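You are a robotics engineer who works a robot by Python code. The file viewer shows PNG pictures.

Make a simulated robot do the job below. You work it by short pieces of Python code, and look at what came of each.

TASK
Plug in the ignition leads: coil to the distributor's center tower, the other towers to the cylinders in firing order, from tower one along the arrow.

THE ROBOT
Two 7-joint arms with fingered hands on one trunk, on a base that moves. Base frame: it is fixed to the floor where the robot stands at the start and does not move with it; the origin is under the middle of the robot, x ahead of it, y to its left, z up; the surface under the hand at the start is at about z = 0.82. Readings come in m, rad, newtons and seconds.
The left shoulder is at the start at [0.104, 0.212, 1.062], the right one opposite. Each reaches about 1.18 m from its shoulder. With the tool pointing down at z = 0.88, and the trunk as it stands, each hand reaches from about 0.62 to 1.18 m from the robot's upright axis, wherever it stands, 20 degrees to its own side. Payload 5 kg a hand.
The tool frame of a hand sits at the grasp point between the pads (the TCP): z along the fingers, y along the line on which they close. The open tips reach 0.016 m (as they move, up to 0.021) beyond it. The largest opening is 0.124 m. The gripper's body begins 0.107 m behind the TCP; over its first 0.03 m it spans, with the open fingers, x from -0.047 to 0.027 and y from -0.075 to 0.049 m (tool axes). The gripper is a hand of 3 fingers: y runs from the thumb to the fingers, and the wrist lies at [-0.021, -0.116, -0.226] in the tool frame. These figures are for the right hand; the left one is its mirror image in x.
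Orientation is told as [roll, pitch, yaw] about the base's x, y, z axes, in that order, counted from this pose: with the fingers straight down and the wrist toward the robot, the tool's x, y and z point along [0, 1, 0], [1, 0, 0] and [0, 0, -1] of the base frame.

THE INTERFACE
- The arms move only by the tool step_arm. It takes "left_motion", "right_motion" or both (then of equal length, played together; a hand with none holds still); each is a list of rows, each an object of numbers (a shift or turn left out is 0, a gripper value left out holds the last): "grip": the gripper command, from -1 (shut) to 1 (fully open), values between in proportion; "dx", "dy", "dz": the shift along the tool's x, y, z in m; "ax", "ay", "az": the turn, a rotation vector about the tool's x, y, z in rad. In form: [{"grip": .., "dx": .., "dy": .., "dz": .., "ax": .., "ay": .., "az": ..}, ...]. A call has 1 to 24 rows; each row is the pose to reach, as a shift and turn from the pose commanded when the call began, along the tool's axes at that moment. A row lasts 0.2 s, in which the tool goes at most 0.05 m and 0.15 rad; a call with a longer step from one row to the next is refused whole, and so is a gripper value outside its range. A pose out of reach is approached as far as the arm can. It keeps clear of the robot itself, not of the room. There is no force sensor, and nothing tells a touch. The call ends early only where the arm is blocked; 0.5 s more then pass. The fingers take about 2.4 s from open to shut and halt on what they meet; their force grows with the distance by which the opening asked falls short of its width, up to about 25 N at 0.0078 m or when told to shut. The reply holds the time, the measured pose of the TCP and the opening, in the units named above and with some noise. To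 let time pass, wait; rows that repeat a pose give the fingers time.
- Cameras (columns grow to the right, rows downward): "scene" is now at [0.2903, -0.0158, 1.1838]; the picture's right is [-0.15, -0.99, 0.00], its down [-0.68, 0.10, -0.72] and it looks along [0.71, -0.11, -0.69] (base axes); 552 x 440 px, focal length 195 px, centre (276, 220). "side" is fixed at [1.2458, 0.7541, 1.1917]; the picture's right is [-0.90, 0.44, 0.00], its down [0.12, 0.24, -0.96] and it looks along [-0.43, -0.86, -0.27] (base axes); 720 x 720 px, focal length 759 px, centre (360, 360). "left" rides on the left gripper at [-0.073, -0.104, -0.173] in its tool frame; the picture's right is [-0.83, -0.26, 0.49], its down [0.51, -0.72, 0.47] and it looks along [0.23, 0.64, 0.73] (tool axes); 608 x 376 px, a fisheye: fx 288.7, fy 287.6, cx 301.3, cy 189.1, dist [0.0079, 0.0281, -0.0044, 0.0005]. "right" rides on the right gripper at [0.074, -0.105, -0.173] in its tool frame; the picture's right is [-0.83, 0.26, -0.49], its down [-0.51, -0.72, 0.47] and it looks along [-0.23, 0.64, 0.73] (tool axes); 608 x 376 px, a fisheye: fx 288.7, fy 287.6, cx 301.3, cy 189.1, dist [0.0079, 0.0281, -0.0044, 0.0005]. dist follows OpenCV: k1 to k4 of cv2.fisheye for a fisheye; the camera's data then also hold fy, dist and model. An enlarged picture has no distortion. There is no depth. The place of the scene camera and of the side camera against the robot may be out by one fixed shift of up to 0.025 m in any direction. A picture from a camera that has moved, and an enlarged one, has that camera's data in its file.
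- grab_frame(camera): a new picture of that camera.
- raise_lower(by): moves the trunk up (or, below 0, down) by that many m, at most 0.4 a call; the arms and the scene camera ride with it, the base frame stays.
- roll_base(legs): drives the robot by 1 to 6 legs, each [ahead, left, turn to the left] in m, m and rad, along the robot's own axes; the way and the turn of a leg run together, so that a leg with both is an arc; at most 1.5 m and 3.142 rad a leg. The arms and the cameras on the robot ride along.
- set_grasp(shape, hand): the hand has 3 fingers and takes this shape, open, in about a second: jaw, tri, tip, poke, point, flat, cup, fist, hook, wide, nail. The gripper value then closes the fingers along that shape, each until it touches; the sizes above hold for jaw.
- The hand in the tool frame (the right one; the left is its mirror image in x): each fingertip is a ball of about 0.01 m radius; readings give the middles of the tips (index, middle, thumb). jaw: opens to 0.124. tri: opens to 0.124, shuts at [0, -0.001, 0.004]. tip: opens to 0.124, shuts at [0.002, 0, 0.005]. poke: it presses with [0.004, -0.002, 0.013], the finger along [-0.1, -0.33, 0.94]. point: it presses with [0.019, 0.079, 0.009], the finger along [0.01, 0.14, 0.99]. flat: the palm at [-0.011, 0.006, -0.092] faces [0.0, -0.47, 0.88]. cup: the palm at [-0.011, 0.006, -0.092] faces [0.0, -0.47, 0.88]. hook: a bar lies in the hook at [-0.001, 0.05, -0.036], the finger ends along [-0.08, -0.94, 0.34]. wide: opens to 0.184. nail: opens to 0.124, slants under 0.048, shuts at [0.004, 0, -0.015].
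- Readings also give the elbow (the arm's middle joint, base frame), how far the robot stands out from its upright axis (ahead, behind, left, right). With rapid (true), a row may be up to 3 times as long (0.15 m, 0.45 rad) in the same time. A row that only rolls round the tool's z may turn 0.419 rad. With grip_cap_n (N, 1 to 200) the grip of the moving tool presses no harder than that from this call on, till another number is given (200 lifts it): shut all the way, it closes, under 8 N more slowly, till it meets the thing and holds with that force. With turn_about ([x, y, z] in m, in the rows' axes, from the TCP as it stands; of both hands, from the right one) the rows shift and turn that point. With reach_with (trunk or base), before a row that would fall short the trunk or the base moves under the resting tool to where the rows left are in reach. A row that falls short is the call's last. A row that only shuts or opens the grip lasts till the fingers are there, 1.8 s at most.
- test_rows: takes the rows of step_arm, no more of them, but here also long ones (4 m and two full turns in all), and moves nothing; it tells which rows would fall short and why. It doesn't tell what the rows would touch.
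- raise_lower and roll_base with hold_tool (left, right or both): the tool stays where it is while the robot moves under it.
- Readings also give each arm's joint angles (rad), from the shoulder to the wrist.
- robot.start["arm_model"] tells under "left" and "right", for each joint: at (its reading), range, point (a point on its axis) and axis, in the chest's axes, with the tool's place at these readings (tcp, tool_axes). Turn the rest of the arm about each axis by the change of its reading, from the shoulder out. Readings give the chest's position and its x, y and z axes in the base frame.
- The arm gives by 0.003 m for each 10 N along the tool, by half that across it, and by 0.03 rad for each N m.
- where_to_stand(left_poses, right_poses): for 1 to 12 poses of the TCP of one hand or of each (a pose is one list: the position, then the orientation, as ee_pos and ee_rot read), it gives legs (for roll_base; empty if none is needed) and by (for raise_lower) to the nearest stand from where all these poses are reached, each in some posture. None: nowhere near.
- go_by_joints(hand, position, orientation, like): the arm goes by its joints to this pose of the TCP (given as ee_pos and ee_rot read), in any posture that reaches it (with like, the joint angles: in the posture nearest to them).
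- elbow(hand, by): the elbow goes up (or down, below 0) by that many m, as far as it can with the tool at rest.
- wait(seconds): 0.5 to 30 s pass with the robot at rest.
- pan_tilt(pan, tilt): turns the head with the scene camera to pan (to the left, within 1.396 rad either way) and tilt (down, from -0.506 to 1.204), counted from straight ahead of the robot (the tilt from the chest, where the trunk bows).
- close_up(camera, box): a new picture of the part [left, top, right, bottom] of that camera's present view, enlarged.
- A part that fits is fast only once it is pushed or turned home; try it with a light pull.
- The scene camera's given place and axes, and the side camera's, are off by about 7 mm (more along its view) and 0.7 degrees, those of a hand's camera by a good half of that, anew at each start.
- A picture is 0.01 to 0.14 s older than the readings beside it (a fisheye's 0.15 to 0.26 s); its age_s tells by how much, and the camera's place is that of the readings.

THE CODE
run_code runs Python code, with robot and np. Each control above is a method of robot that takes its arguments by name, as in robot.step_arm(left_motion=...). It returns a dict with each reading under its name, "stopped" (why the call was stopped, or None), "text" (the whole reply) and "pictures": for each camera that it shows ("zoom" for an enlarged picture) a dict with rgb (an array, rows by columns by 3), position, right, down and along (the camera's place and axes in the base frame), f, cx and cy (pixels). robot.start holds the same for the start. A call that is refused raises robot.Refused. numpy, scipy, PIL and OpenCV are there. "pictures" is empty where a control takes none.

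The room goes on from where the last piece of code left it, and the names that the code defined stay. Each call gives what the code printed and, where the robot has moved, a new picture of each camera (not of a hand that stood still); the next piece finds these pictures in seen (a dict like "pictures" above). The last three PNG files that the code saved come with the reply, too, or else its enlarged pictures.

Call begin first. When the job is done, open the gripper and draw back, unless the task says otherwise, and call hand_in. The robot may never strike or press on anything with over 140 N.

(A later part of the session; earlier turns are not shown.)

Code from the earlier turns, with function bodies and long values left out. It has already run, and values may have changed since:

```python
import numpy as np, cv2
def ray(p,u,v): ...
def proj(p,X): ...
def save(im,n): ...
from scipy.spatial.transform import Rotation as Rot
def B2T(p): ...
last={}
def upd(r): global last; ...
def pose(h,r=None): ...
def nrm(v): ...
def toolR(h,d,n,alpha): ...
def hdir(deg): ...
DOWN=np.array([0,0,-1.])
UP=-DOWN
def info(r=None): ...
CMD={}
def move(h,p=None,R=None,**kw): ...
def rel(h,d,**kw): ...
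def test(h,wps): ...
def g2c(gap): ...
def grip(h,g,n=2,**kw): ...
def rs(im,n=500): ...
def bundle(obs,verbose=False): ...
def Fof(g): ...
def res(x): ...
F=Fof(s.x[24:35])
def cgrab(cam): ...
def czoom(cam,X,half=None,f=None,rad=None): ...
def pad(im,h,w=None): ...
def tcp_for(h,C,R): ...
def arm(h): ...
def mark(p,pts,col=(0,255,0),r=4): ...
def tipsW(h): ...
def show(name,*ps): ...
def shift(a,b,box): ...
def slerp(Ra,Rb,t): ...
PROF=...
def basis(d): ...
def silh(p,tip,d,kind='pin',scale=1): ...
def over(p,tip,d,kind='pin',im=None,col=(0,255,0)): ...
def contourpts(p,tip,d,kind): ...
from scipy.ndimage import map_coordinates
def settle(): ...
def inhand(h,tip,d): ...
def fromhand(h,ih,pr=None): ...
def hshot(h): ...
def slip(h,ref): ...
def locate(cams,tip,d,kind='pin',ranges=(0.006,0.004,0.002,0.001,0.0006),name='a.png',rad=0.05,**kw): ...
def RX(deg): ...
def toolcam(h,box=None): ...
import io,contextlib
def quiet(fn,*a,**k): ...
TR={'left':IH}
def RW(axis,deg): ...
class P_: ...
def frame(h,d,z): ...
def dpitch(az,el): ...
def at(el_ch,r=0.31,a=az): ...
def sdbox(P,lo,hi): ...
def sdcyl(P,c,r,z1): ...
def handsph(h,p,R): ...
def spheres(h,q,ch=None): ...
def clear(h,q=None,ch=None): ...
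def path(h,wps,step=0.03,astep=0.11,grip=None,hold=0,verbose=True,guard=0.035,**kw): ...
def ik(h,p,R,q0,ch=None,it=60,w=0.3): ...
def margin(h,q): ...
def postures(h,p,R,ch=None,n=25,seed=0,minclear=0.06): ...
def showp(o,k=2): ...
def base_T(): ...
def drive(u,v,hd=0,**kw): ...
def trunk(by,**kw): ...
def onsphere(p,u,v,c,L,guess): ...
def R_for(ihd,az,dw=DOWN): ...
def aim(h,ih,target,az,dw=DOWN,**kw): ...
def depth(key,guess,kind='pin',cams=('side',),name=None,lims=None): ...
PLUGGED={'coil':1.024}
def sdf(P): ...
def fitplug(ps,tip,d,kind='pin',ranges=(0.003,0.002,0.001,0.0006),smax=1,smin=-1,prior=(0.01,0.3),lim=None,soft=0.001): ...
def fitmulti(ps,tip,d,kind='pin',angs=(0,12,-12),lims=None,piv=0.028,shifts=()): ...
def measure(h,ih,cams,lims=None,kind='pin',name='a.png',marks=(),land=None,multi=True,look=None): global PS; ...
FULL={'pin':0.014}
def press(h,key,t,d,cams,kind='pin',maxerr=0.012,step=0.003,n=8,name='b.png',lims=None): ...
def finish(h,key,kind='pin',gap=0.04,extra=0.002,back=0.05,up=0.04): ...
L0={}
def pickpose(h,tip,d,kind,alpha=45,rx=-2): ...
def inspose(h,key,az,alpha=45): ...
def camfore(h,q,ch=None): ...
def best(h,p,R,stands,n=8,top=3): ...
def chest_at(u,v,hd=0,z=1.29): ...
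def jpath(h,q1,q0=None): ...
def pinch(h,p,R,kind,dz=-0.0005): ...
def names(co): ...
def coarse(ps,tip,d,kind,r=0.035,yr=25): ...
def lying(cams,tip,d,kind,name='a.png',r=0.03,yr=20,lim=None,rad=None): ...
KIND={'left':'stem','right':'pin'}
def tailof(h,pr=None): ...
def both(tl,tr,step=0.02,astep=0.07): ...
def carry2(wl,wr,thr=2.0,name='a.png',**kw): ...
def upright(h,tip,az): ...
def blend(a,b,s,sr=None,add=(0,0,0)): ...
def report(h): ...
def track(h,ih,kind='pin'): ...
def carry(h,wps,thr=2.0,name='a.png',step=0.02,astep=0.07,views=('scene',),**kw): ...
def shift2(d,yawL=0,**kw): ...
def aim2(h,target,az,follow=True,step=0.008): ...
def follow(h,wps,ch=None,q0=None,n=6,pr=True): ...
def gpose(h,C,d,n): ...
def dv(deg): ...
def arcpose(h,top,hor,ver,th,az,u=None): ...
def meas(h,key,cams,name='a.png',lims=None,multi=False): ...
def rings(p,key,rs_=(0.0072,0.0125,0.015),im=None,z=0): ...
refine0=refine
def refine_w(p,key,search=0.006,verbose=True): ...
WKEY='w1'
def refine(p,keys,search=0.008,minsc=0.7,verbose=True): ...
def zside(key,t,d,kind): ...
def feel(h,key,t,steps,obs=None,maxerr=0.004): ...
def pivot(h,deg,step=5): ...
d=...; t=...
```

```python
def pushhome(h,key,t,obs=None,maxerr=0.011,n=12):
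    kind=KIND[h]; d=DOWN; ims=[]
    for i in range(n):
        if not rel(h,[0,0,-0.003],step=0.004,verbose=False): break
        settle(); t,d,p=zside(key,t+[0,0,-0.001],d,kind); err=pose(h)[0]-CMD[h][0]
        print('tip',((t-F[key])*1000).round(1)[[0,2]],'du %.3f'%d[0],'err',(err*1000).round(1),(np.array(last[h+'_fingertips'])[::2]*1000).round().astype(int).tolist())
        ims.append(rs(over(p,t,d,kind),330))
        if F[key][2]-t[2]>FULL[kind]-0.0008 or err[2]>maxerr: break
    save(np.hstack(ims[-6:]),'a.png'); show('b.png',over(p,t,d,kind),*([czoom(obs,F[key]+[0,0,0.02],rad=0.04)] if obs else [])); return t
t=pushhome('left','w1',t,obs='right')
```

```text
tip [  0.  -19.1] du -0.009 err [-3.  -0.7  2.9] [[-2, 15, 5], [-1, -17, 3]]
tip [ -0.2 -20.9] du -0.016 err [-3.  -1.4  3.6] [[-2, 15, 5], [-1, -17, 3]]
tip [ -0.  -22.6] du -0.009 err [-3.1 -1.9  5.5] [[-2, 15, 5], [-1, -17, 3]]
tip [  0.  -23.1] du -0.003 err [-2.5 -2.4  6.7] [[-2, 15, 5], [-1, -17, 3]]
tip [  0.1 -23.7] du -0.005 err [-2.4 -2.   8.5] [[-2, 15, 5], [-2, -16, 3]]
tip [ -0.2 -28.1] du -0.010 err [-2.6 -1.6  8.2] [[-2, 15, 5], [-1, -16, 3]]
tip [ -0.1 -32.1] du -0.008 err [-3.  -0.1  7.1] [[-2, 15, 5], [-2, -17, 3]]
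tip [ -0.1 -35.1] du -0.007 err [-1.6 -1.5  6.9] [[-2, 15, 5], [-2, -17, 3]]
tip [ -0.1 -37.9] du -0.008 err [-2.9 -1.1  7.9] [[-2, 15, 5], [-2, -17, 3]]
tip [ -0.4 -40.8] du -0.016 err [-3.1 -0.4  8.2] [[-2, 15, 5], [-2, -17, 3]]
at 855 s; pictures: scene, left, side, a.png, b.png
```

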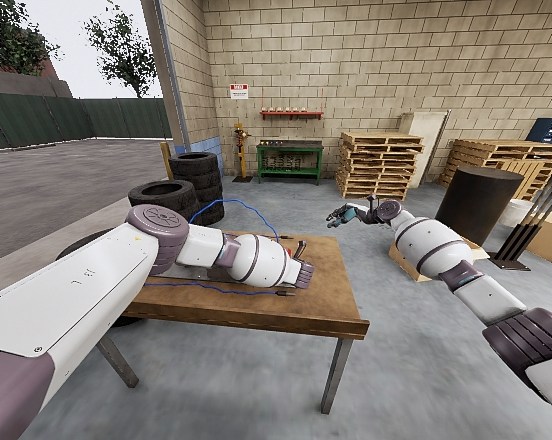

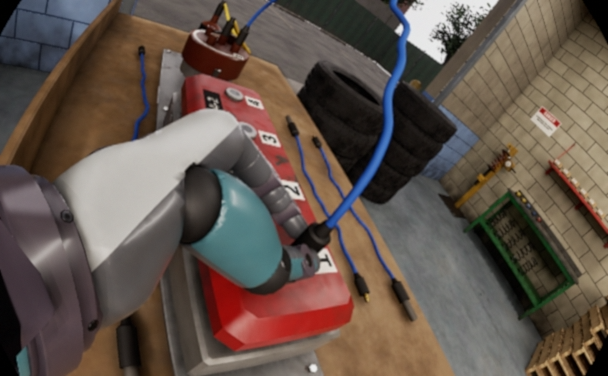

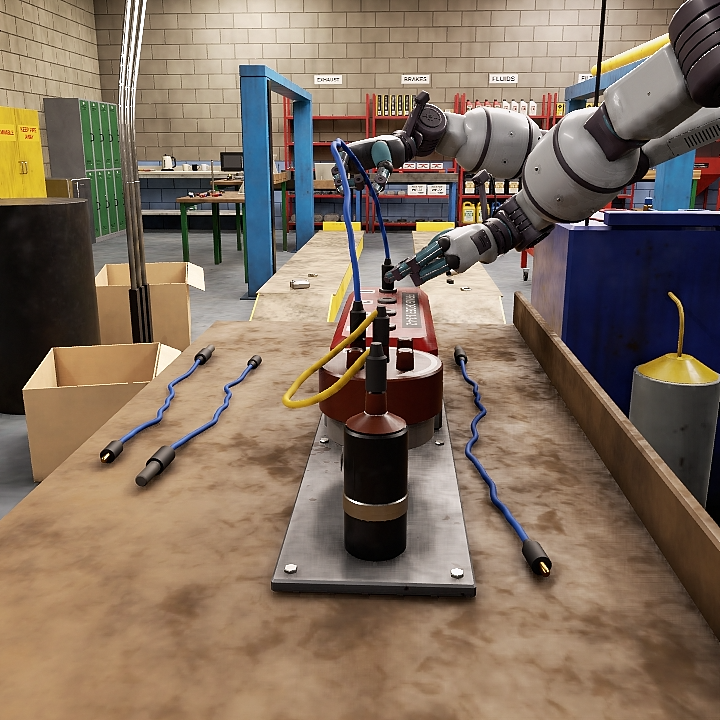

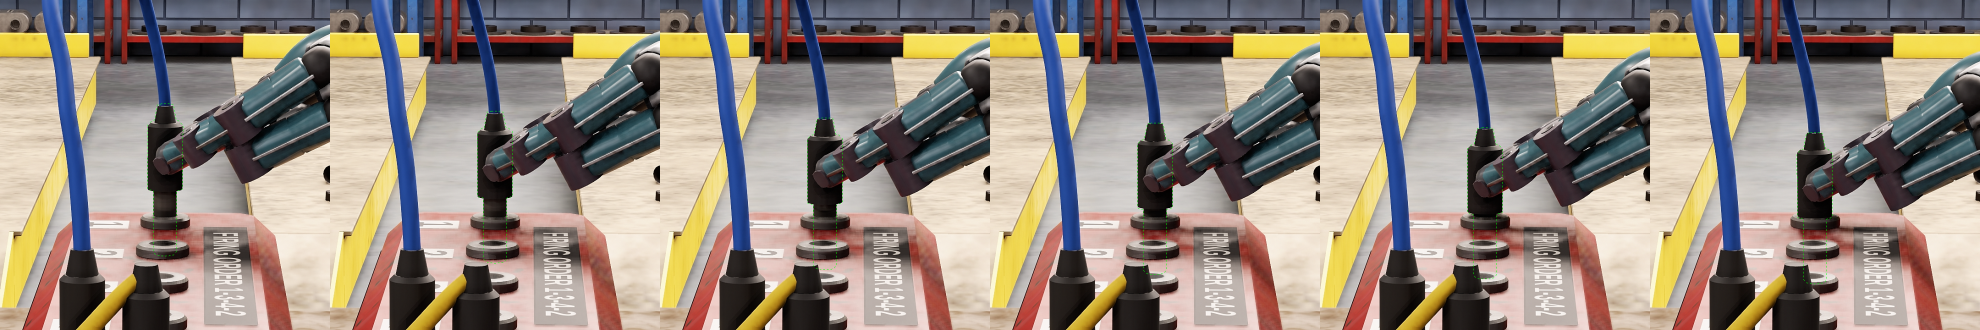

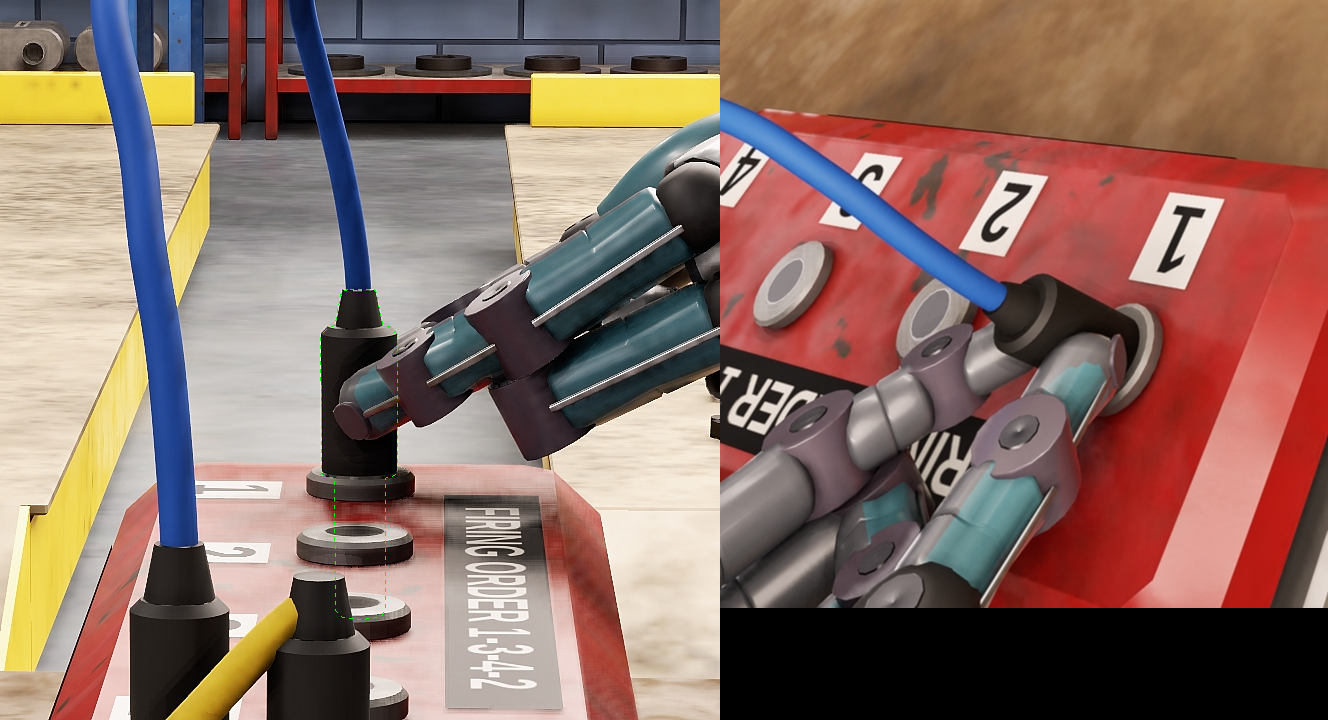

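```python
finish('left','w1',kind='stem',gap=0.042,extra=0.002,back=0.06,up=0.035)
dep,im=depth('w1',0.040,'stem'); print('depth',dep,'t1',depth('t1',0.014)[0])
show('a.png',im,czoom('right',F['w1']+[0,0,0.02],rad=0.04)); info()
```

```text
pressed, pulled (depth, arm give): [(np.float64(41.1), np.float64(9.8)), (np.float64(40.8), np.float64(-1.0))]
gap 0.0428 tips [[-0.0016, 0.0324, 0.0049], [0.0125, -0.0048, -0.057], [0.0004, -0.0322, 0.0036]] None
left at [0.647  0.0468 1.0816] err mm [-0.4 -1.2 -1.2] gap 0.0431 q [1.8, 0.39, -2.1, 1.77, 0.48, -1.72, -2.81] {'arm': (0.235, 'fore', 'lip'), 'hand': (0.14, 'hand', 'cover')}
depth 0.04099378208984428 t1 0.014090833185116614
left p [0.6465 0.0466 1.0814] z [ 0.888 -0.08  -0.453] x [-0.452  0.033 -0.892] gap 0.0431 tip elbow [0.311 0.318 1.379] 
   q [1.799, 0.394, -2.096, 1.773, 0.483, -1.717, -2.812] tips [[-0.0008, 0.0306, 0.0041], [0.0125, -0.0048, -0.057], [0.0004, -0.0322, 0.0036]]
right p [ 0.7983 -0.1891  1.1002] z [ 0.029  0.816 -0.577] x [0.021 0.576 0.817] gap 0.034 tip elbow [ 0.242 -0.474  1.166] 
   q [1.182, 0.515, -0.742, 1.037, 1.534, -0.808, 0.433] tips [[0.0014, 0.0267, 0.0049], [-0.012, -0.0046, -0.0572], [-0.0005, -0.0285, 0.0034]]
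base [-0.1484 -0.0533] 0.014 chest [-0.1572 -0.0519  1.373 ] trunk [-0.553, 0.011] stopped None t 863.8
at 864 s; pictures: scene, left, side, a.png
```

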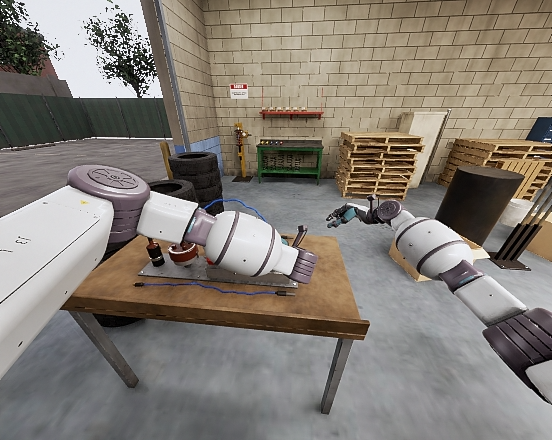

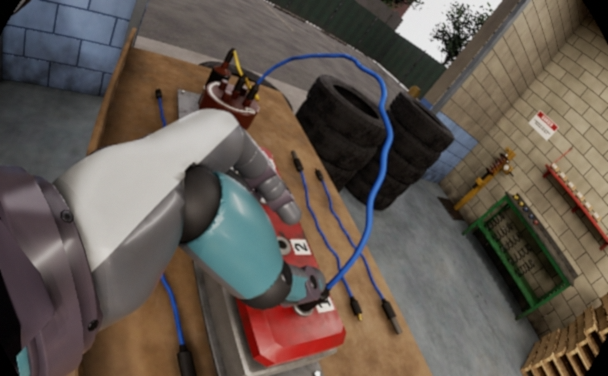

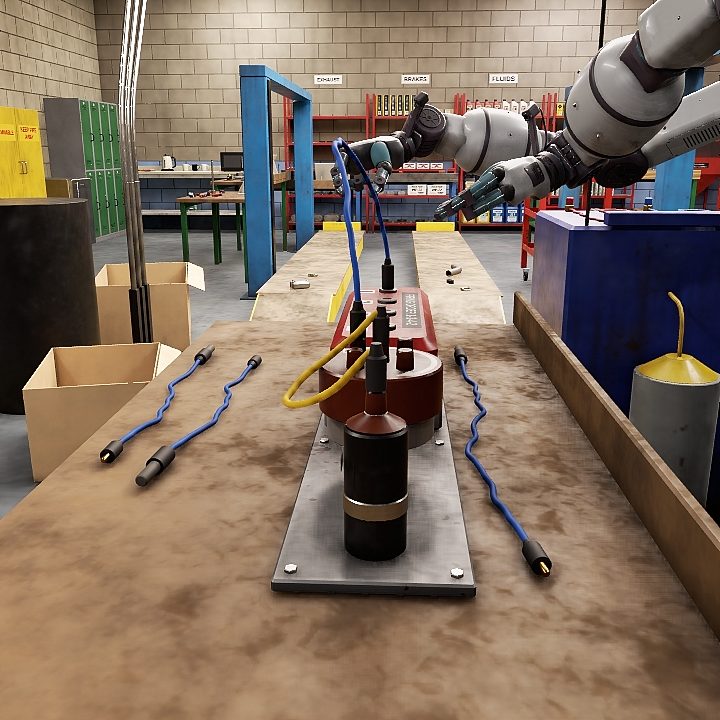

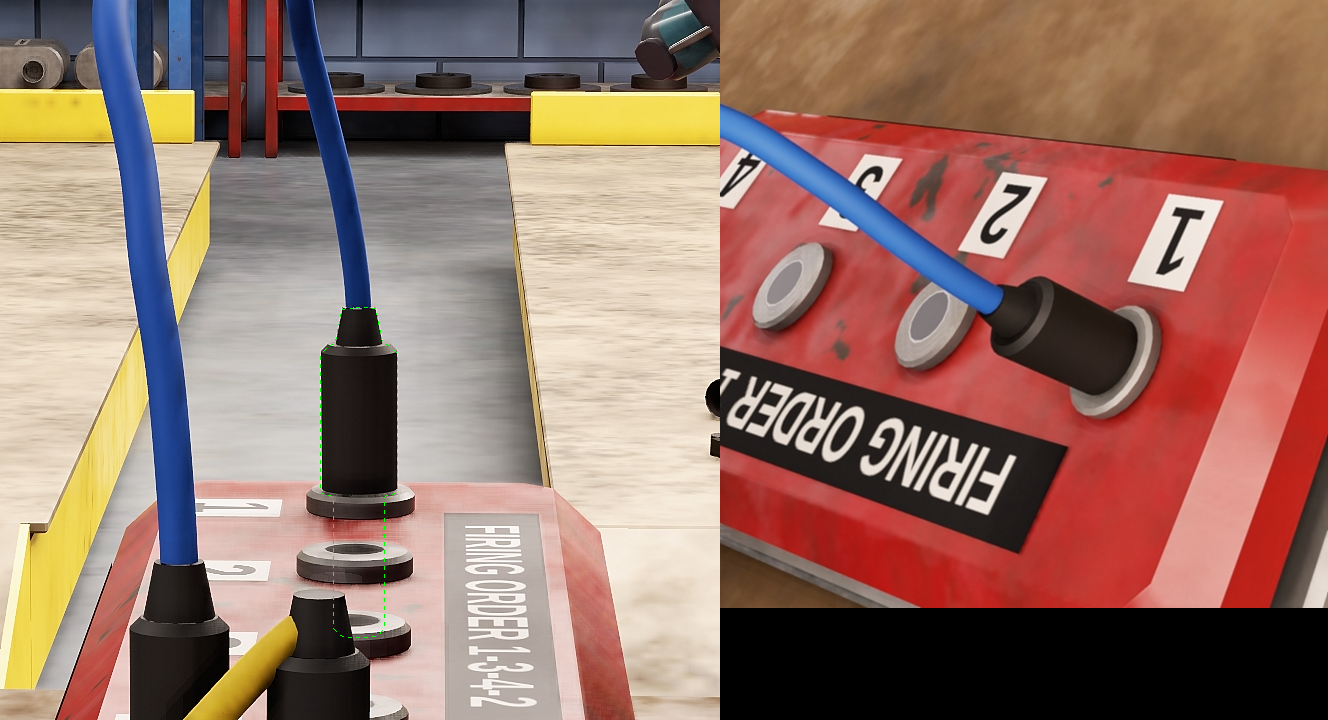

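```python
FULL['stem']=0.041
ARCH={}
def addarch(name,a,b,h,lean):
    x=np.cos(np.linspace(0,np.pi,21)); y=np.sqrt(1-x**2); A=F[a].copy();B=F[b].copy();A[2]=PLUGGED[a];B[2]=PLUGGED[b]
    ARCH[name]=A+(B-A)*((1-x)/2)[:,None]+y[:,None]*np.array([lean,0,h])
sdf0=sdf
def sdf(P):
    o=sdf0(P)
    for k,A in ARCH.items(): o[k]=np.linalg.norm(P[:,None]-A[None],axis=2).min(1)-0.004
    return o
addarch('arch1','t1','w1',0.18,0.045)
ARCH['yellow']=np.array([[0.75,0.515,1.005],[0.78,0.52,0.98],[0.81,0.53,0.955],[0.84,0.56,0.93],[0.84,0.6,0.93],[0.81,0.63,0.95],[0.77,0.655,0.98]])
move('right',[0.60,-0.36,1.34],toolR('right',DOWN,hdir(60),45))
C_=np.array([0.60,0.12,1.28]); wl=[(C_,toolR('left',DOWN,hdir(-5),25))]+[(C_+[0,0,0.06],toolR('left',dv(a),hdir(0),20)) for a in(135,90,45,0)]+[(C_+[0,0.05,0.06],RW([0,1,0],25)@toolR('left',dv(-45),hdir(0),10)),(C_+[0,0.12,0.08],toolR('left',[0,1,0],DOWN+hdir(0)*0.5,0))]
print(test('left',wl)); follow('left',wl)
path('left',wl); info()
sd=cgrab('side'); sc=cgrab('scene'); A=np.vstack(list(ARCH.values())); show('a.png',mark(sd,A,(255,0,0),2),mark(czoom('scene',[0.75,0.3,1.05],rad=0.4),A,(255,0,0),2))
```

```text
right at [ 0.6004 -0.3587  1.3413] err mm [0.4 1.3 1.3] gap 0.034 q [1.26, 1.12, -0.71, 1.91, 1.09, -1.16, 1.49] {'arm': (0.487, 'fore', 'lip'), 'hand': (0.479, 'hand', 'lip')}
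left hand would fall short: row 6, 7 (row 6: joint 3, 7 at its end (1 is at the shoulder); short by 0.022 m and 2.147 rad; another posture of the arm reaches the last pose; with reach_with the robot looks for a place from which the rows are in reach)
left fingertips at the last pose, as now bent (base frame): [[0.664, -0.103, 1.369], [0.619, -0.061, 1.408], [0.615, -0.074, 1.343]]
   [0.6  0.12 1.28] [ 2.09  0.63 -2.02  2.06  0.6  -1.78 -2.97] e 0.0000 elb [0.24 0.42 1.5 ] [0.415, 0.23]
   [0.6  0.12 1.34] [ 2.    0.8  -1.68  2.06  0.87 -1.53 -2.59] e 0.0000 elb [0.2  0.48 1.46] [0.454, 0.242]
   [0.6  0.12 1.34] [ 1.81  1.   -1.47  2.08  1.02 -1.03 -2.26] e 0.0000 elb [0.14 0.55 1.4 ] [0.449, 0.231]
   [0.6  0.12 1.34] [ 1.52  1.11 -1.29  2.08  0.92 -0.44 -1.77] e 0.0000 elb [0.09 0.58 1.33] [0.413, 0.238]
   [0.6  0.12 1.34] [ 0.78  0.84 -0.55  2.06  0.43 -0.18 -1.14] e 0.0000 elb [0.07 0.51 1.12] [0.288, 0.261]
   [0.6  0.17 1.34] [ 0.68  0.45 -0.12  2.15  0.5  -0.8  -0.61] e 0.0000 elb [0.1  0.37 1.01] [0.28, 0.282]
   [0.6  0.24 1.36] [ 1.03  0.21  0.06  1.99  0.23 -1.75  0.02] e 0.0000 elb [0.24 0.26 1.1 ] [0.211, 0.262]
left at [0.5989 0.2384 1.36  ] err mm [-1.1 -1.6  0. ] gap 0.0431 q [1.03, 0.28, 0.0, 1.99, 0.29, -1.73, 0.11] {'arm': (0.218, 'upper', 'lip'), 'hand': (0.262, 'hand', 'arch1')}
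left p [0.5989 0.2384 1.36  ] z [ 0.447 -0.001 -0.895] x [ 0.002  1.    -0.   ] gap 0.0431 tip elbow [0.231 0.3   1.102] 
   q [1.031, 0.281, 0.005, 1.99, 0.29, -1.733, 0.106] tips [[-0.0008, 0.0306, 0.0041], [0.0125, -0.0048, -0.057], [0.0004, -0.0322, 0.0036]]
right p [ 0.6007 -0.3583  1.3424] z [ 0.352  0.615 -0.705] x [0.352 0.611 0.709] gap 0.034 tip elbow [ 0.088 -0.679  1.287] 
   q [1.26, 1.115, -0.707, 1.909, 1.089, -1.157, 1.489] tips [[0.0014, 0.0267, 0.0049], [-0.012, -0.0046, -0.0572], [-0.0005, -0.0285, 0.0034]]
base [-0.1484 -0.0533] 0.014 chest [-0.1586 -0.0524  1.3718] trunk [-0.553, 0.011] stopped None t 882.9
at 883 s; pictures: scene, right, left, side, a.png
```

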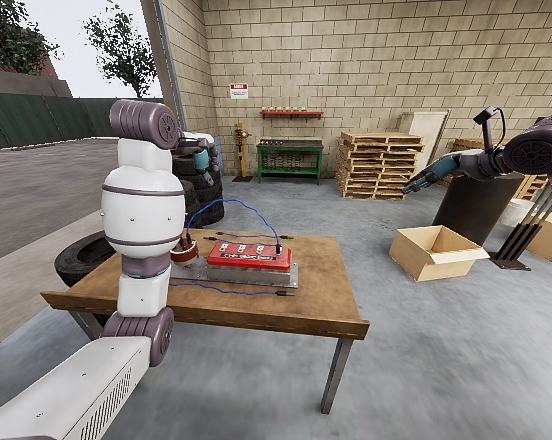

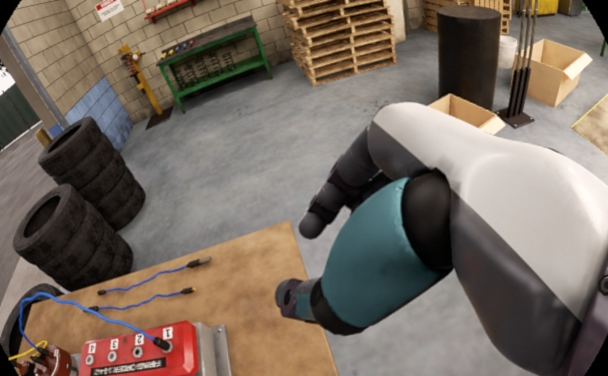

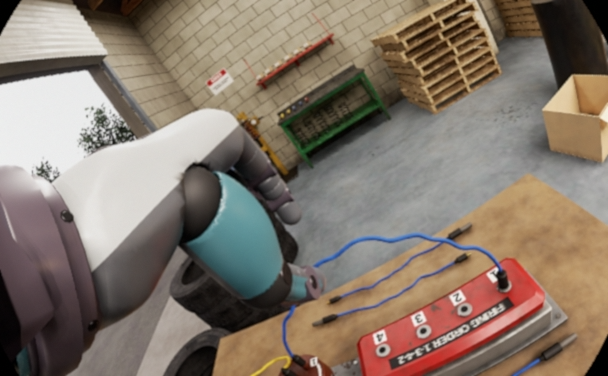

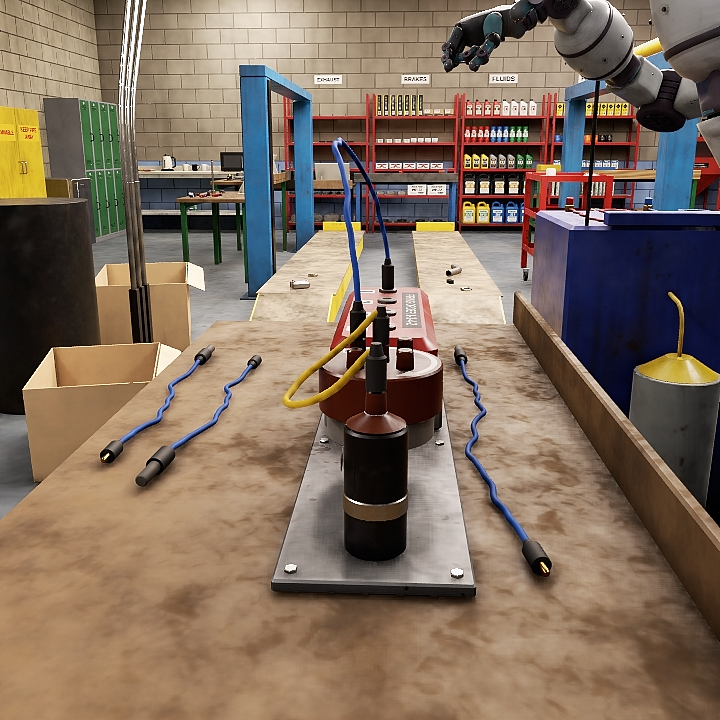

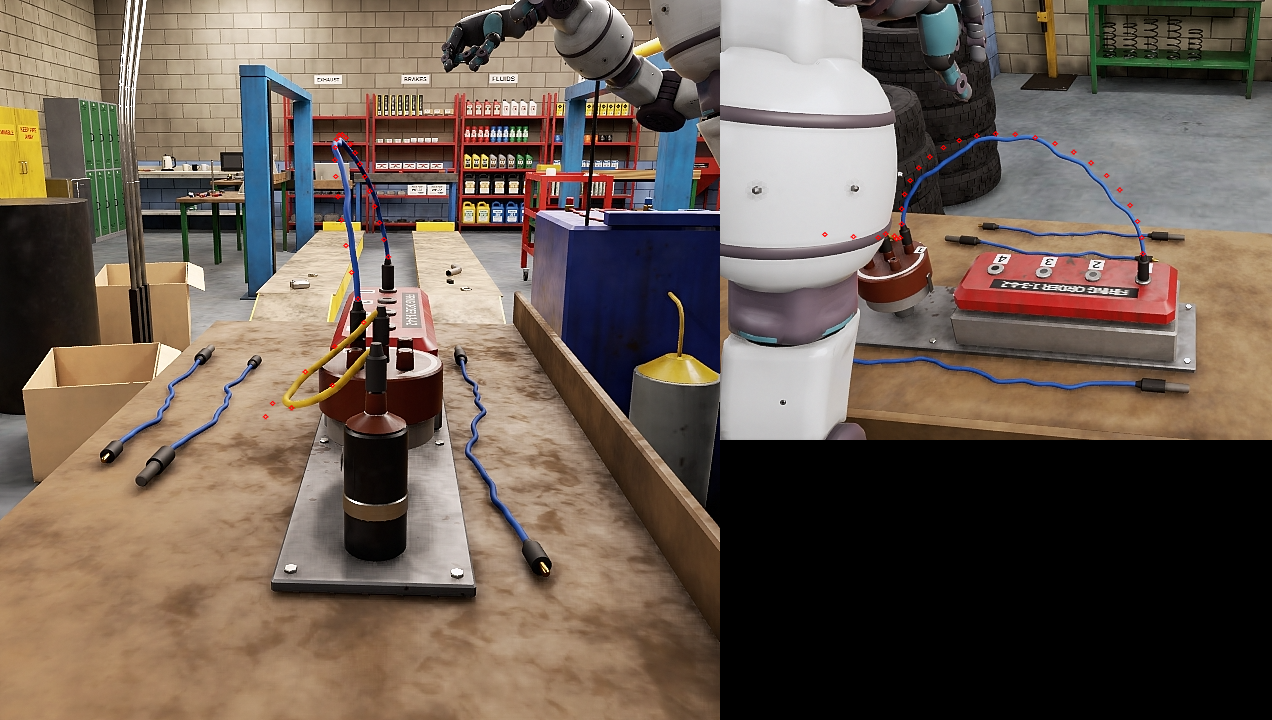

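```python
Cs=L0['Cs']
for al in(-45,-30):
    p,R=pickpose('left',*Cs,'stem',al); print(al); best('left',p,R,[(u,v,0,1.372) for u in(0.03,0.1) for v in(0.45,0.6,0.75)],n=6,top=4)
p,R=pickpose('left',[1.0,0.91,0.83],hdir(85),'stem',45); print('45'); best('left',p,R,[(u,v,0,1.372) for u in(0.03,0.1) for v in(0.45,0.6,0.75)],n=6,top=4);
```

```text
-45
   none
-30
   stand [0.1  0.45 0.   1.37] m 0.13 [ 1.64  0.31 -2.36  1.03 -0.16  0.01  2.87] elb [0.57 0.78 1.3 ] {'arm': (0.013, 'fore', 'p_coil'), 'hand': (0.029, 'hand', 'yellow')} camf 0.109
   stand [0.1  0.6  0.   1.37] m 0.06 [ 1.66  0.03 -2.51  0.92  0.23 -0.04  2.75] elb [0.59 0.8  1.3 ] {'arm': (0.016, 'fore', 'p_coil'), 'hand': (0.029, 'hand', 'yellow')} camf 0.109
   stand [0.1  0.6  0.   1.37] m 0.50 [ 1.51  0.16 -2.07  0.92 -1.98  0.22 -1.74] elb [0.58 0.86 1.24] {'arm': (0.004, 'fore', 'p_coil'), 'hand': (0.029, 'hand', 'yellow')} camf 0.109
   stand [0.1  0.45 0.   1.37] m 0.02 [ 1.64  0.31 -2.35  1.03  2.84 -0.01 -0.13] elb [0.57 0.78 1.3 ] {'arm': (0.013, 'fore', 'p_coil'), 'hand': (0.029, 'hand', 'yellow')} camf 0.109
45
   stand [0.1  0.75 0.   1.37] m 0.46 [ 1.5   0.07 -2.1   0.88  0.63 -1.18  1.  ] elb [0.58 0.97 1.24] {'arm': (0.049, 'fore', 'p_coil'), 'hand': (0.031, 'hand', 'table')} camf 0.109
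   stand [0.1  0.6  0.   1.37] m 0.33 [ 1.59  0.29 -2.24  1.05  0.63 -1.06  1.08] elb [0.57 0.92 1.28] {'arm': (0.043, 'fore', 'p_coil'), 'hand': (0.031, 'hand', 'table')} camf 0.109
   stand [0.1  0.45 0.   1.37] m 0.21 [ 1.64  0.45 -2.35  1.07  0.59 -0.88  1.11] elb [0.55 0.85 1.3 ] {'arm': (0.03, 'fore', 'p_coil'), 'hand': (0.031, 'hand', 'table')} camf 0.109
   stand [0.03 0.6  0.   1.37] m 0.33 [ 1.51  0.13 -2.24  0.64  0.77 -0.88  0.89] elb [0.51 0.85 1.24] {'arm': (0.017, 'fore', 'p_coil'), 'hand': (0.031, 'hand', 'table')} camf 0.109
at 883 s; pictures: none, as the robot has not moved
```

```python
for al,yaw in[(-20,0),(-10,0),(0,0),(-20,-20),(-10,-20),(-30,-20)]:
    C_=Cs[0]-Cs[1]*0.062; d_=RW(UP,yaw)@Cs[1]
    p,R=pickpose('left',C_+d_*0.062,d_,'stem',al); print(al,yaw); best('left',p,R,[(0.12,v,hd,1.372) for v,hd in[(0.5,0),(0.7,0),(0.9,-0.4),(1.05,-0.6)]],n=8,top=2)
```

```text
-20 0
   stand [ 0.12  0.9  -0.4   1.37] m 0.23 [ 1.58 -0.   -2.34  0.69  1.21 -0.46  1.77] elb [0.64 0.88 1.27] {'arm': (0.028, 'fore', 'p_coil'), 'hand': (0.043, 'hand', 'table')} camf 0.109
   stand [0.12 0.7  0.   1.37] m 0.26 [ 1.6  -0.1  -2.31  0.83 -1.98  0.35 -1.52] elb [0.6  0.84 1.28] {'arm': (0.026, 'fore', 'p_coil'), 'hand': (0.043, 'hand', 'table')} camf 0.109
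-10 0
   stand [0.12 0.5  0.   1.37] m 0.47 [ 1.59  0.27 -2.1   1.13 -2.24  0.53 -1.68] elb [0.6  0.81 1.28] {'arm': (0.043, 'fore', 'p_coil'), 'hand': (0.042, 'hand', 'dist')} camf 0.109
   stand [0.12 0.7  0.   1.37] m 0.30 [ 1.53 -0.1  -2.09  0.78  1.06 -0.6   1.4 ] elb [0.59 0.83 1.25] {'arm': (0.03, 'fore', 'p_coil'), 'hand': (0.042, 'hand', 'dist')} camf 0.109
0 0
   stand [0.12 0.5  0.   1.37] m 0.40 [ 1.63  0.19 -2.17  1.11  0.91 -0.66  1.44] elb [0.61 0.77 1.3 ] {'arm': (0.039, 'fore', 'arch1'), 'hand': (0.041, 'hand', 'arch1')} camf 0.109
   stand [0.12 0.5  0.   1.37] m 0.38 [ 1.64  0.19 -2.19  1.12 -2.22  0.65 -1.69] elb [0.61 0.77 1.3 ] {'arm': (0.038, 'fore', 'arch1'), 'hand': (0.041, 'hand', 'arch1')} camf 0.109
-20 -20
   stand [ 0.12  0.9  -0.4   1.37] m 0.47 [ 1.45  0.07 -1.95  0.56 -1.55  0.37 -2.39] elb [0.64 0.91 1.22] {'arm': (0.043, 'fore', 'p_coil'), 'hand': (0.043, 'hand', 'table')} camf 0.109
   stand [0.12 0.7  0.   1.37] m 0.19 [ 1.38 -0.03 -1.71  0.64 -1.55  0.46 -2.81] elb [0.58 0.86 1.2 ] {'arm': (0.016, 'fore', 'p_coil'), 'hand': (0.043, 'hand', 'table')} camf 0.109
-10 -20
   stand [ 0.12  0.9  -0.4   1.37] m 0.24 [ 1.55 -0.04 -2.33  0.54  1.71 -0.4   0.89] elb [0.63 0.87 1.25] {'arm': (0.042, 'fore', 'p_coil'), 'hand': (0.046, 'hand', 'table')} camf 0.109
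   stand [0.12 0.7  0.   1.37] m 0.27 [ 1.57 -0.13 -2.27  0.7   1.76 -0.33  0.62] elb [0.6  0.82 1.27] {'arm': (0.04, 'fore', 'p_coil'), 'hand': (0.046, 'hand', 'table')} camf 0.109
-30 -20
   stand [ 0.12  0.9  -0.4   1.37] m 0.30 [ 1.37  0.11 -1.71  0.53 -1.37  0.35 -2.71] elb [0.63 0.93 1.19] {'arm': (0.047, 'fore', 'p_coil'), 'hand': (0.039, 'hand', 'table')} camf 0.109
   stand [0.12 0.5  0.   1.37] m 0.33 [ 1.5   0.29 -2.06  0.85 -0.4   0.37  2.67] elb [0.59 0.82 1.24] {'arm': (0.027, 'fore', 'p_coil'), 'hand': (0.039, 'hand', 'table')} camf 0.109
at 883 s; pictures: none, as the robot has not moved
```

```python
def elbowto(h,z):
    e=B2T(last[h+'_elbow'])[2]
    if abs(z-e)>0.015: upd(robot.elbow(hand=h,by=float(np.clip(z-e,-0.3,0.3)))); settle()
    print(h,'elbow',B2T(last[h+'_elbow']).round(2),np.round(last[h+'_joint angles'],2).tolist(),clear(h))
drive(-0.05,0.5); drive(0.11,0.5); upd(robot.pan_tilt(pan=0.1,tilt=0.7))
p,R=pickpose('left',*Cs,'stem',-8)
grip('left',g2c(0.036),grip_cap_n=12)
ok=move('left',p+[-0.02,0.12,0.36],R); elbowto('left',1.42)
ok=ok and move('left',p+[0,0.06,0.18],R); elbowto('left',1.35)
ok=ok and move('left',p+[0,0.0,0.06],R,step=0.02); settle()
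Cs=lying(['side','left'],*Cs,'stem',r=0.012,yr=5); info()
```

```text
base (array([-0.05  ,  0.5013]), 0.007000000000000006) None
base (array([0.1101, 0.501 ]), 0.01100000000000001) None
gap 0.0363 tips [[-0.0009, 0.0278, 0.0052], [0.0126, -0.0031, -0.0572], [0.0001, -0.0294, 0.0028]] None
left at [0.9672 0.6013 1.1983] err mm [-0.3  1.   2.8] gap 0.0362 q [1.16, 0.22, -0.4, 1.47, 0.46, -1.62, 0.41] {'arm': (0.166, 'upper', 'lip'), 'hand': (0.246, 'cam', 'arch1')}
left elbow [0.52 0.97 1.41] [1.85, 0.61, -1.65, 1.47, 1.22, -1.01, 0.95] {'arm': (0.324, 'fore', 'p_coil'), 'hand': (0.245, 'cam', 'arch1')}
left at [0.987  0.5391 1.0177] err mm [-0.5 -1.2  2.2] gap 0.0362 q [1.65, 0.47, -1.73, 1.33, 1.02, -0.84, 1.09] {'arm': (0.167, 'fore', 'p_coil'), 'hand': (0.098, 'cam', 'arch1')}
left elbow [0.56 0.89 1.35] [1.72, 0.45, -1.86, 1.32, 1.07, -0.77, 1.14] {'arm': (0.174, 'fore', 'arch1'), 'hand': (0.097, 'cam', 'arch1')}
left at [0.9869 0.4794 0.8982] err mm [-0.6 -0.8  2.7] gap 0.0362 q [1.58, 0.3, -1.89, 1.16, 0.94, -0.69, 1.25] {'arm': (0.074, 'fore', 'arch1'), 'hand': (0.059, 'hand', 'arch1')}
fit tip [0.9899 0.5409 0.8322] d [0.057 0.998 0.006] off [1.2 0.3] n 318 inl 0.9
left p [0.9871 0.4794 0.8982] z [ 0.026 -0.14  -0.99 ] x [ 0.064  0.988 -0.138] gap 0.0362 tip elbow [0.579 0.827 1.282] 
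   q [1.576, 0.3, -1.89, 1.157, 0.934, -0.688, 1.255] tips [[-0.0009, 0.0278, 0.0052], [0.0126, -0.0031, -0.0572], [0.0004, -0.0277, 0.0038]]
right p [0.8595 0.1939 1.3418] z [ 0.353  0.614 -0.706] x [0.351 0.613 0.708] gap 0.034 tip elbow [ 0.346 -0.129  1.291] 
   q [1.26, 1.117, -0.707, 1.911, 1.091, -1.159, 1.489] tips [[0.0014, 0.0267, 0.0049], [-0.012, -0.0046, -0.0572], [-0.0005, -0.0285, 0.0034]]
base [0.11  0.501] 0.011 chest [0.1017 0.4996 1.3731] trunk [-0.553, 0.011] stopped None t 904.9
at 905 s; pictures: scene, right, left, side, a.png
```

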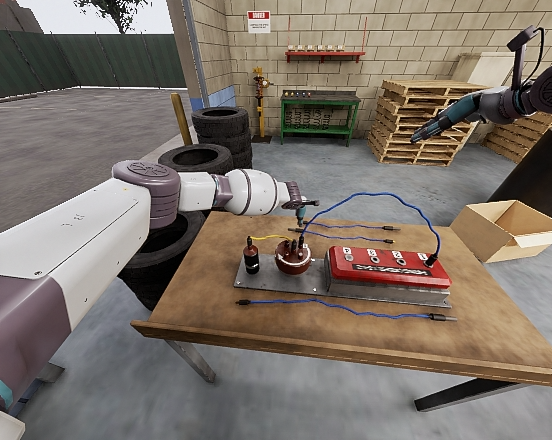

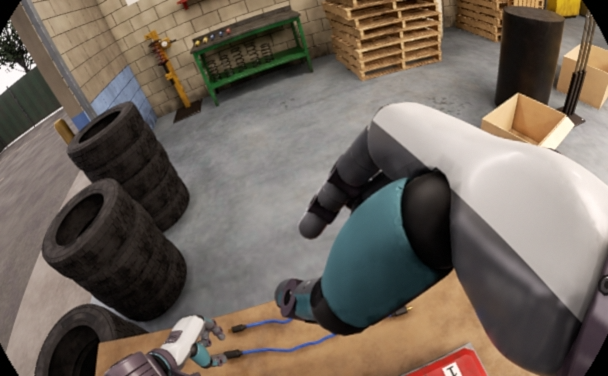

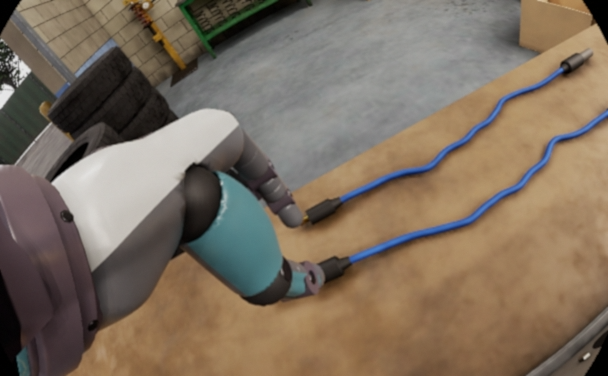

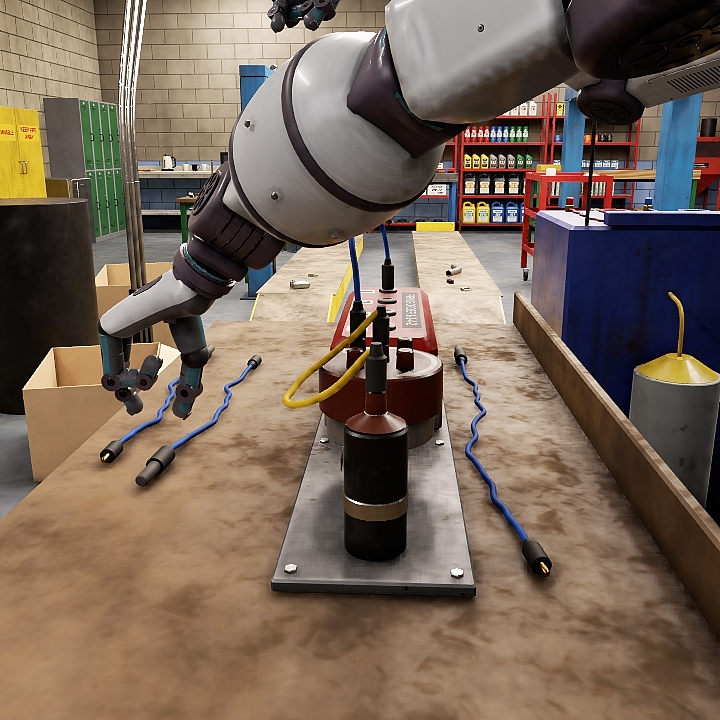

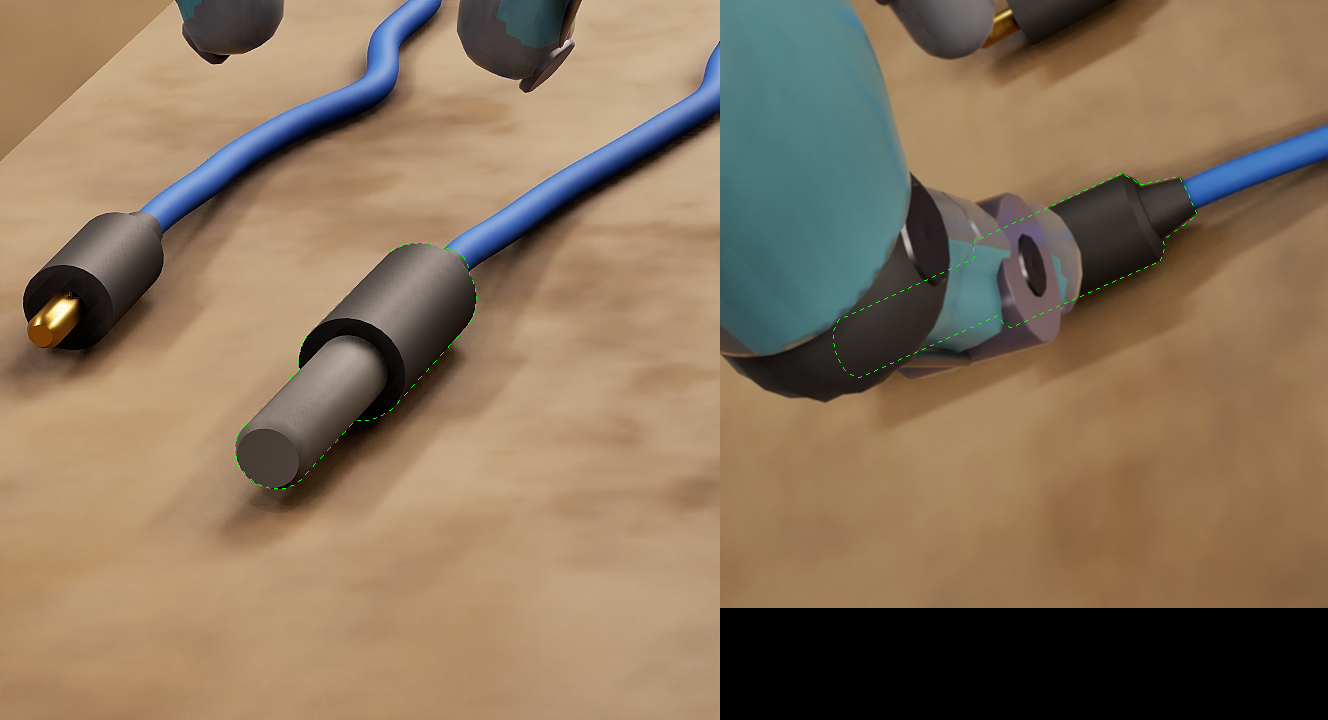

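```python
KIND={'left':'stem','right':'pin'}
p,R=pickpose('left',*Cs,'stem',-8)
ok=pinch('left',p,R,'stem',dz=0.0); print(clear('left'))
TR['left']=inhand('left',Cs[0]+[0,0,-0.002],Cs[1])
if ok:
    rel('left',[0,0,0.005],step=0.004,verbose=False)
    p1=CMD['left'][0]
    ok=carry('left',[(p1+[0,0.07,0],R),(p1+[0,0.18,0],R)],thr=3,step=0.015)
if ok:
    drive(0.11,0.68); settle(); info()
```

```text
gap 0.0268 tips [[-0.0019, 0.0234, 0.0048], [0.0138, -0.0044, -0.0555], [0.0007, -0.0244, 0.0044]] None
left at [0.9881 0.4805 0.8372] err mm [ 0.8 -0.2  1.7] gap 0.0269 q [1.5, 0.26, -1.9, 1.06, 0.89, -0.63, 1.27] {'arm': (0.031, 'fore', 'p_coil'), 'hand': (0.044, 'hand', 'dist')}
gap 0.0163 tips [[-0.0027, 0.0172, 0.0055], [0.0134, -0.0053, -0.0665], [-0.0001, -0.0174, 0.0031]] None
tip dist 0.0343 err [ 0.9 -0.3  2.2]
{'arm': (0.031, 'fore', 'p_coil'), 'hand': (0.044, 'hand', 'dist')}
!! guard {'arm': (0.027, 'fore', 'p_coil'), 'hand': (0.054, 'hand', 'table')}
[0.987 0.551 0.841] tail [ 0.6 -0.2] alpha -10 td 36.1 [0.027, 0.054] q [1.5, 0.4, -1.9, 1.1, 0.9, -0.6, 1.2]
STOP
at 916 s; pictures: scene, left, side, a.png
```

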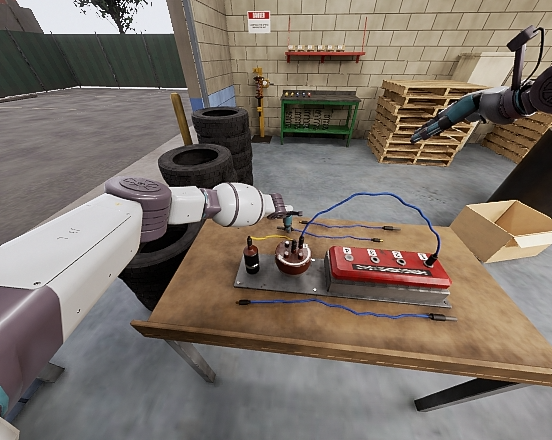

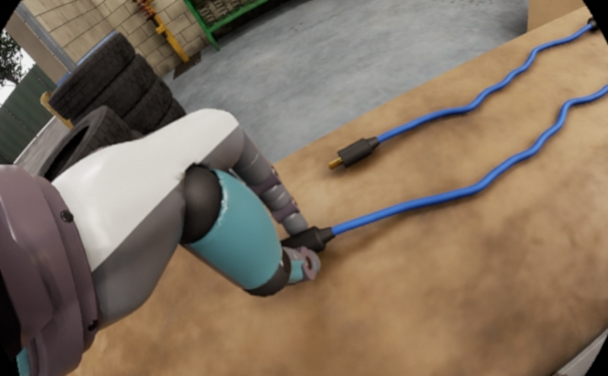

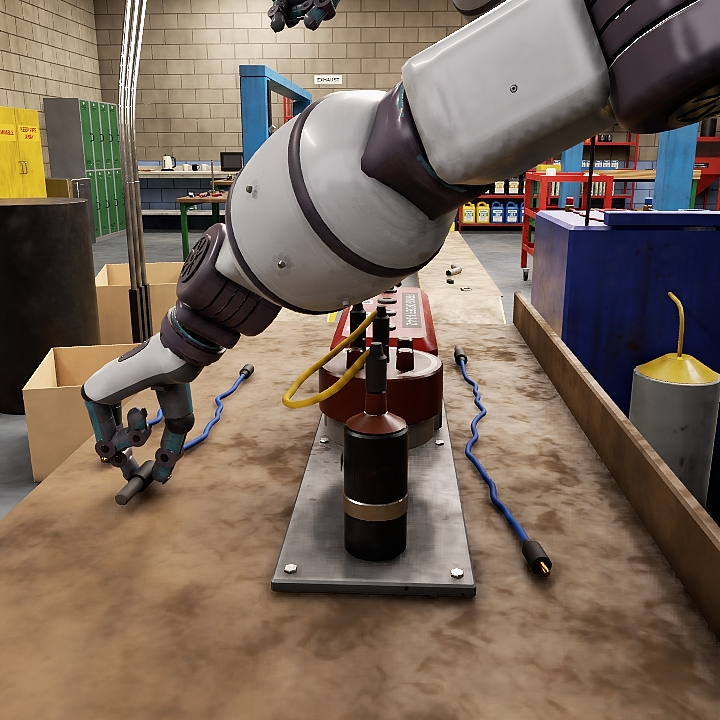

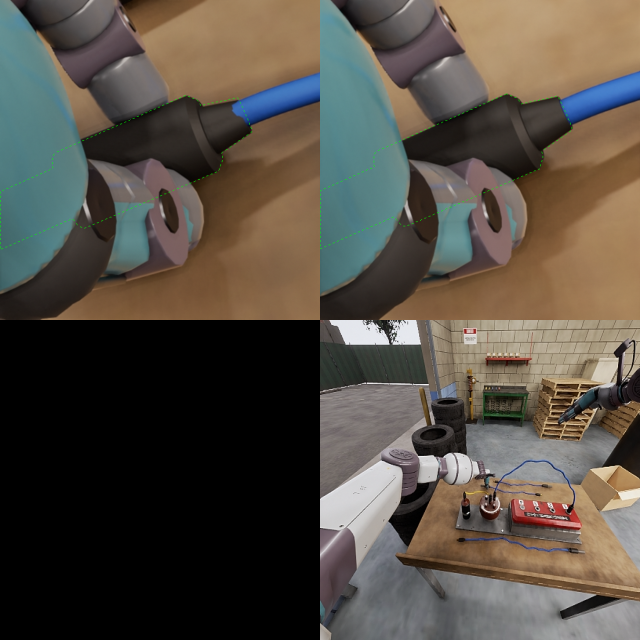

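```python
elbowto('left',B2T(last['left_elbow'])[2]+0.05)
ok=carry('left',[(p1+[0,0.10,0],R),(p1+[0,0.18,0],R)],thr=3,step=0.015,guard=0.02)
if ok:
    drive(0.11,0.68); settle(); info()
```

```text
left elbow [0.58 0.83 1.3 ] [1.64, 0.3, -2.16, 1.12, 0.98, -0.49, 1.4] {'arm': (0.04, 'fore', 'p_coil'), 'hand': (0.055, 'hand', 'table')}
[0.987 0.581 0.841] tail [ 0.2 -0. ] alpha -11 td 36.1 [0.037, 0.053] q [1.6, 0.4, -2.1, 1.1, 1.0, -0.5, 1.3]
[0.987 0.661 0.841] tail [ 0.9 -0. ] alpha -11 td 34.0 [0.068, 0.054] q [1.6, 0.5, -2.1, 1.2, 1.1, -0.4, 1.2]
base (array([0.1076, 0.6778]), 0.019000000000000017) None
left p [0.9869 0.8369 0.8444] z [ 0.027 -0.139 -0.99 ] x [ 0.054  0.989 -0.137] gap 0.0154 tip elbow [0.55  1.09  1.302] 
   q [1.628, 0.476, -2.138, 1.155, 1.051, -0.41, 1.201] tips [[-0.0033, 0.0173, 0.0047], [0.013, -0.0032, -0.0708], [-0.0003, -0.0177, 0.0033]]
right p [0.8587 0.3714 1.3418] z [ 0.352  0.615 -0.706] x [0.351 0.613 0.708] gap 0.034 tip elbow [0.348 0.049 1.286] 
   q [1.26, 1.117, -0.707, 1.911, 1.091, -1.159, 1.489] tips [[0.0014, 0.0267, 0.0049], [-0.012, -0.0046, -0.0572], [-0.0005, -0.0285, 0.0034]]
base [0.1077 0.6783] 0.019 chest [0.1005 0.677  1.3727] trunk [-0.553, 0.011] stopped None t 926.4
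at 926 s; pictures: scene, right, left, side, a.png
```

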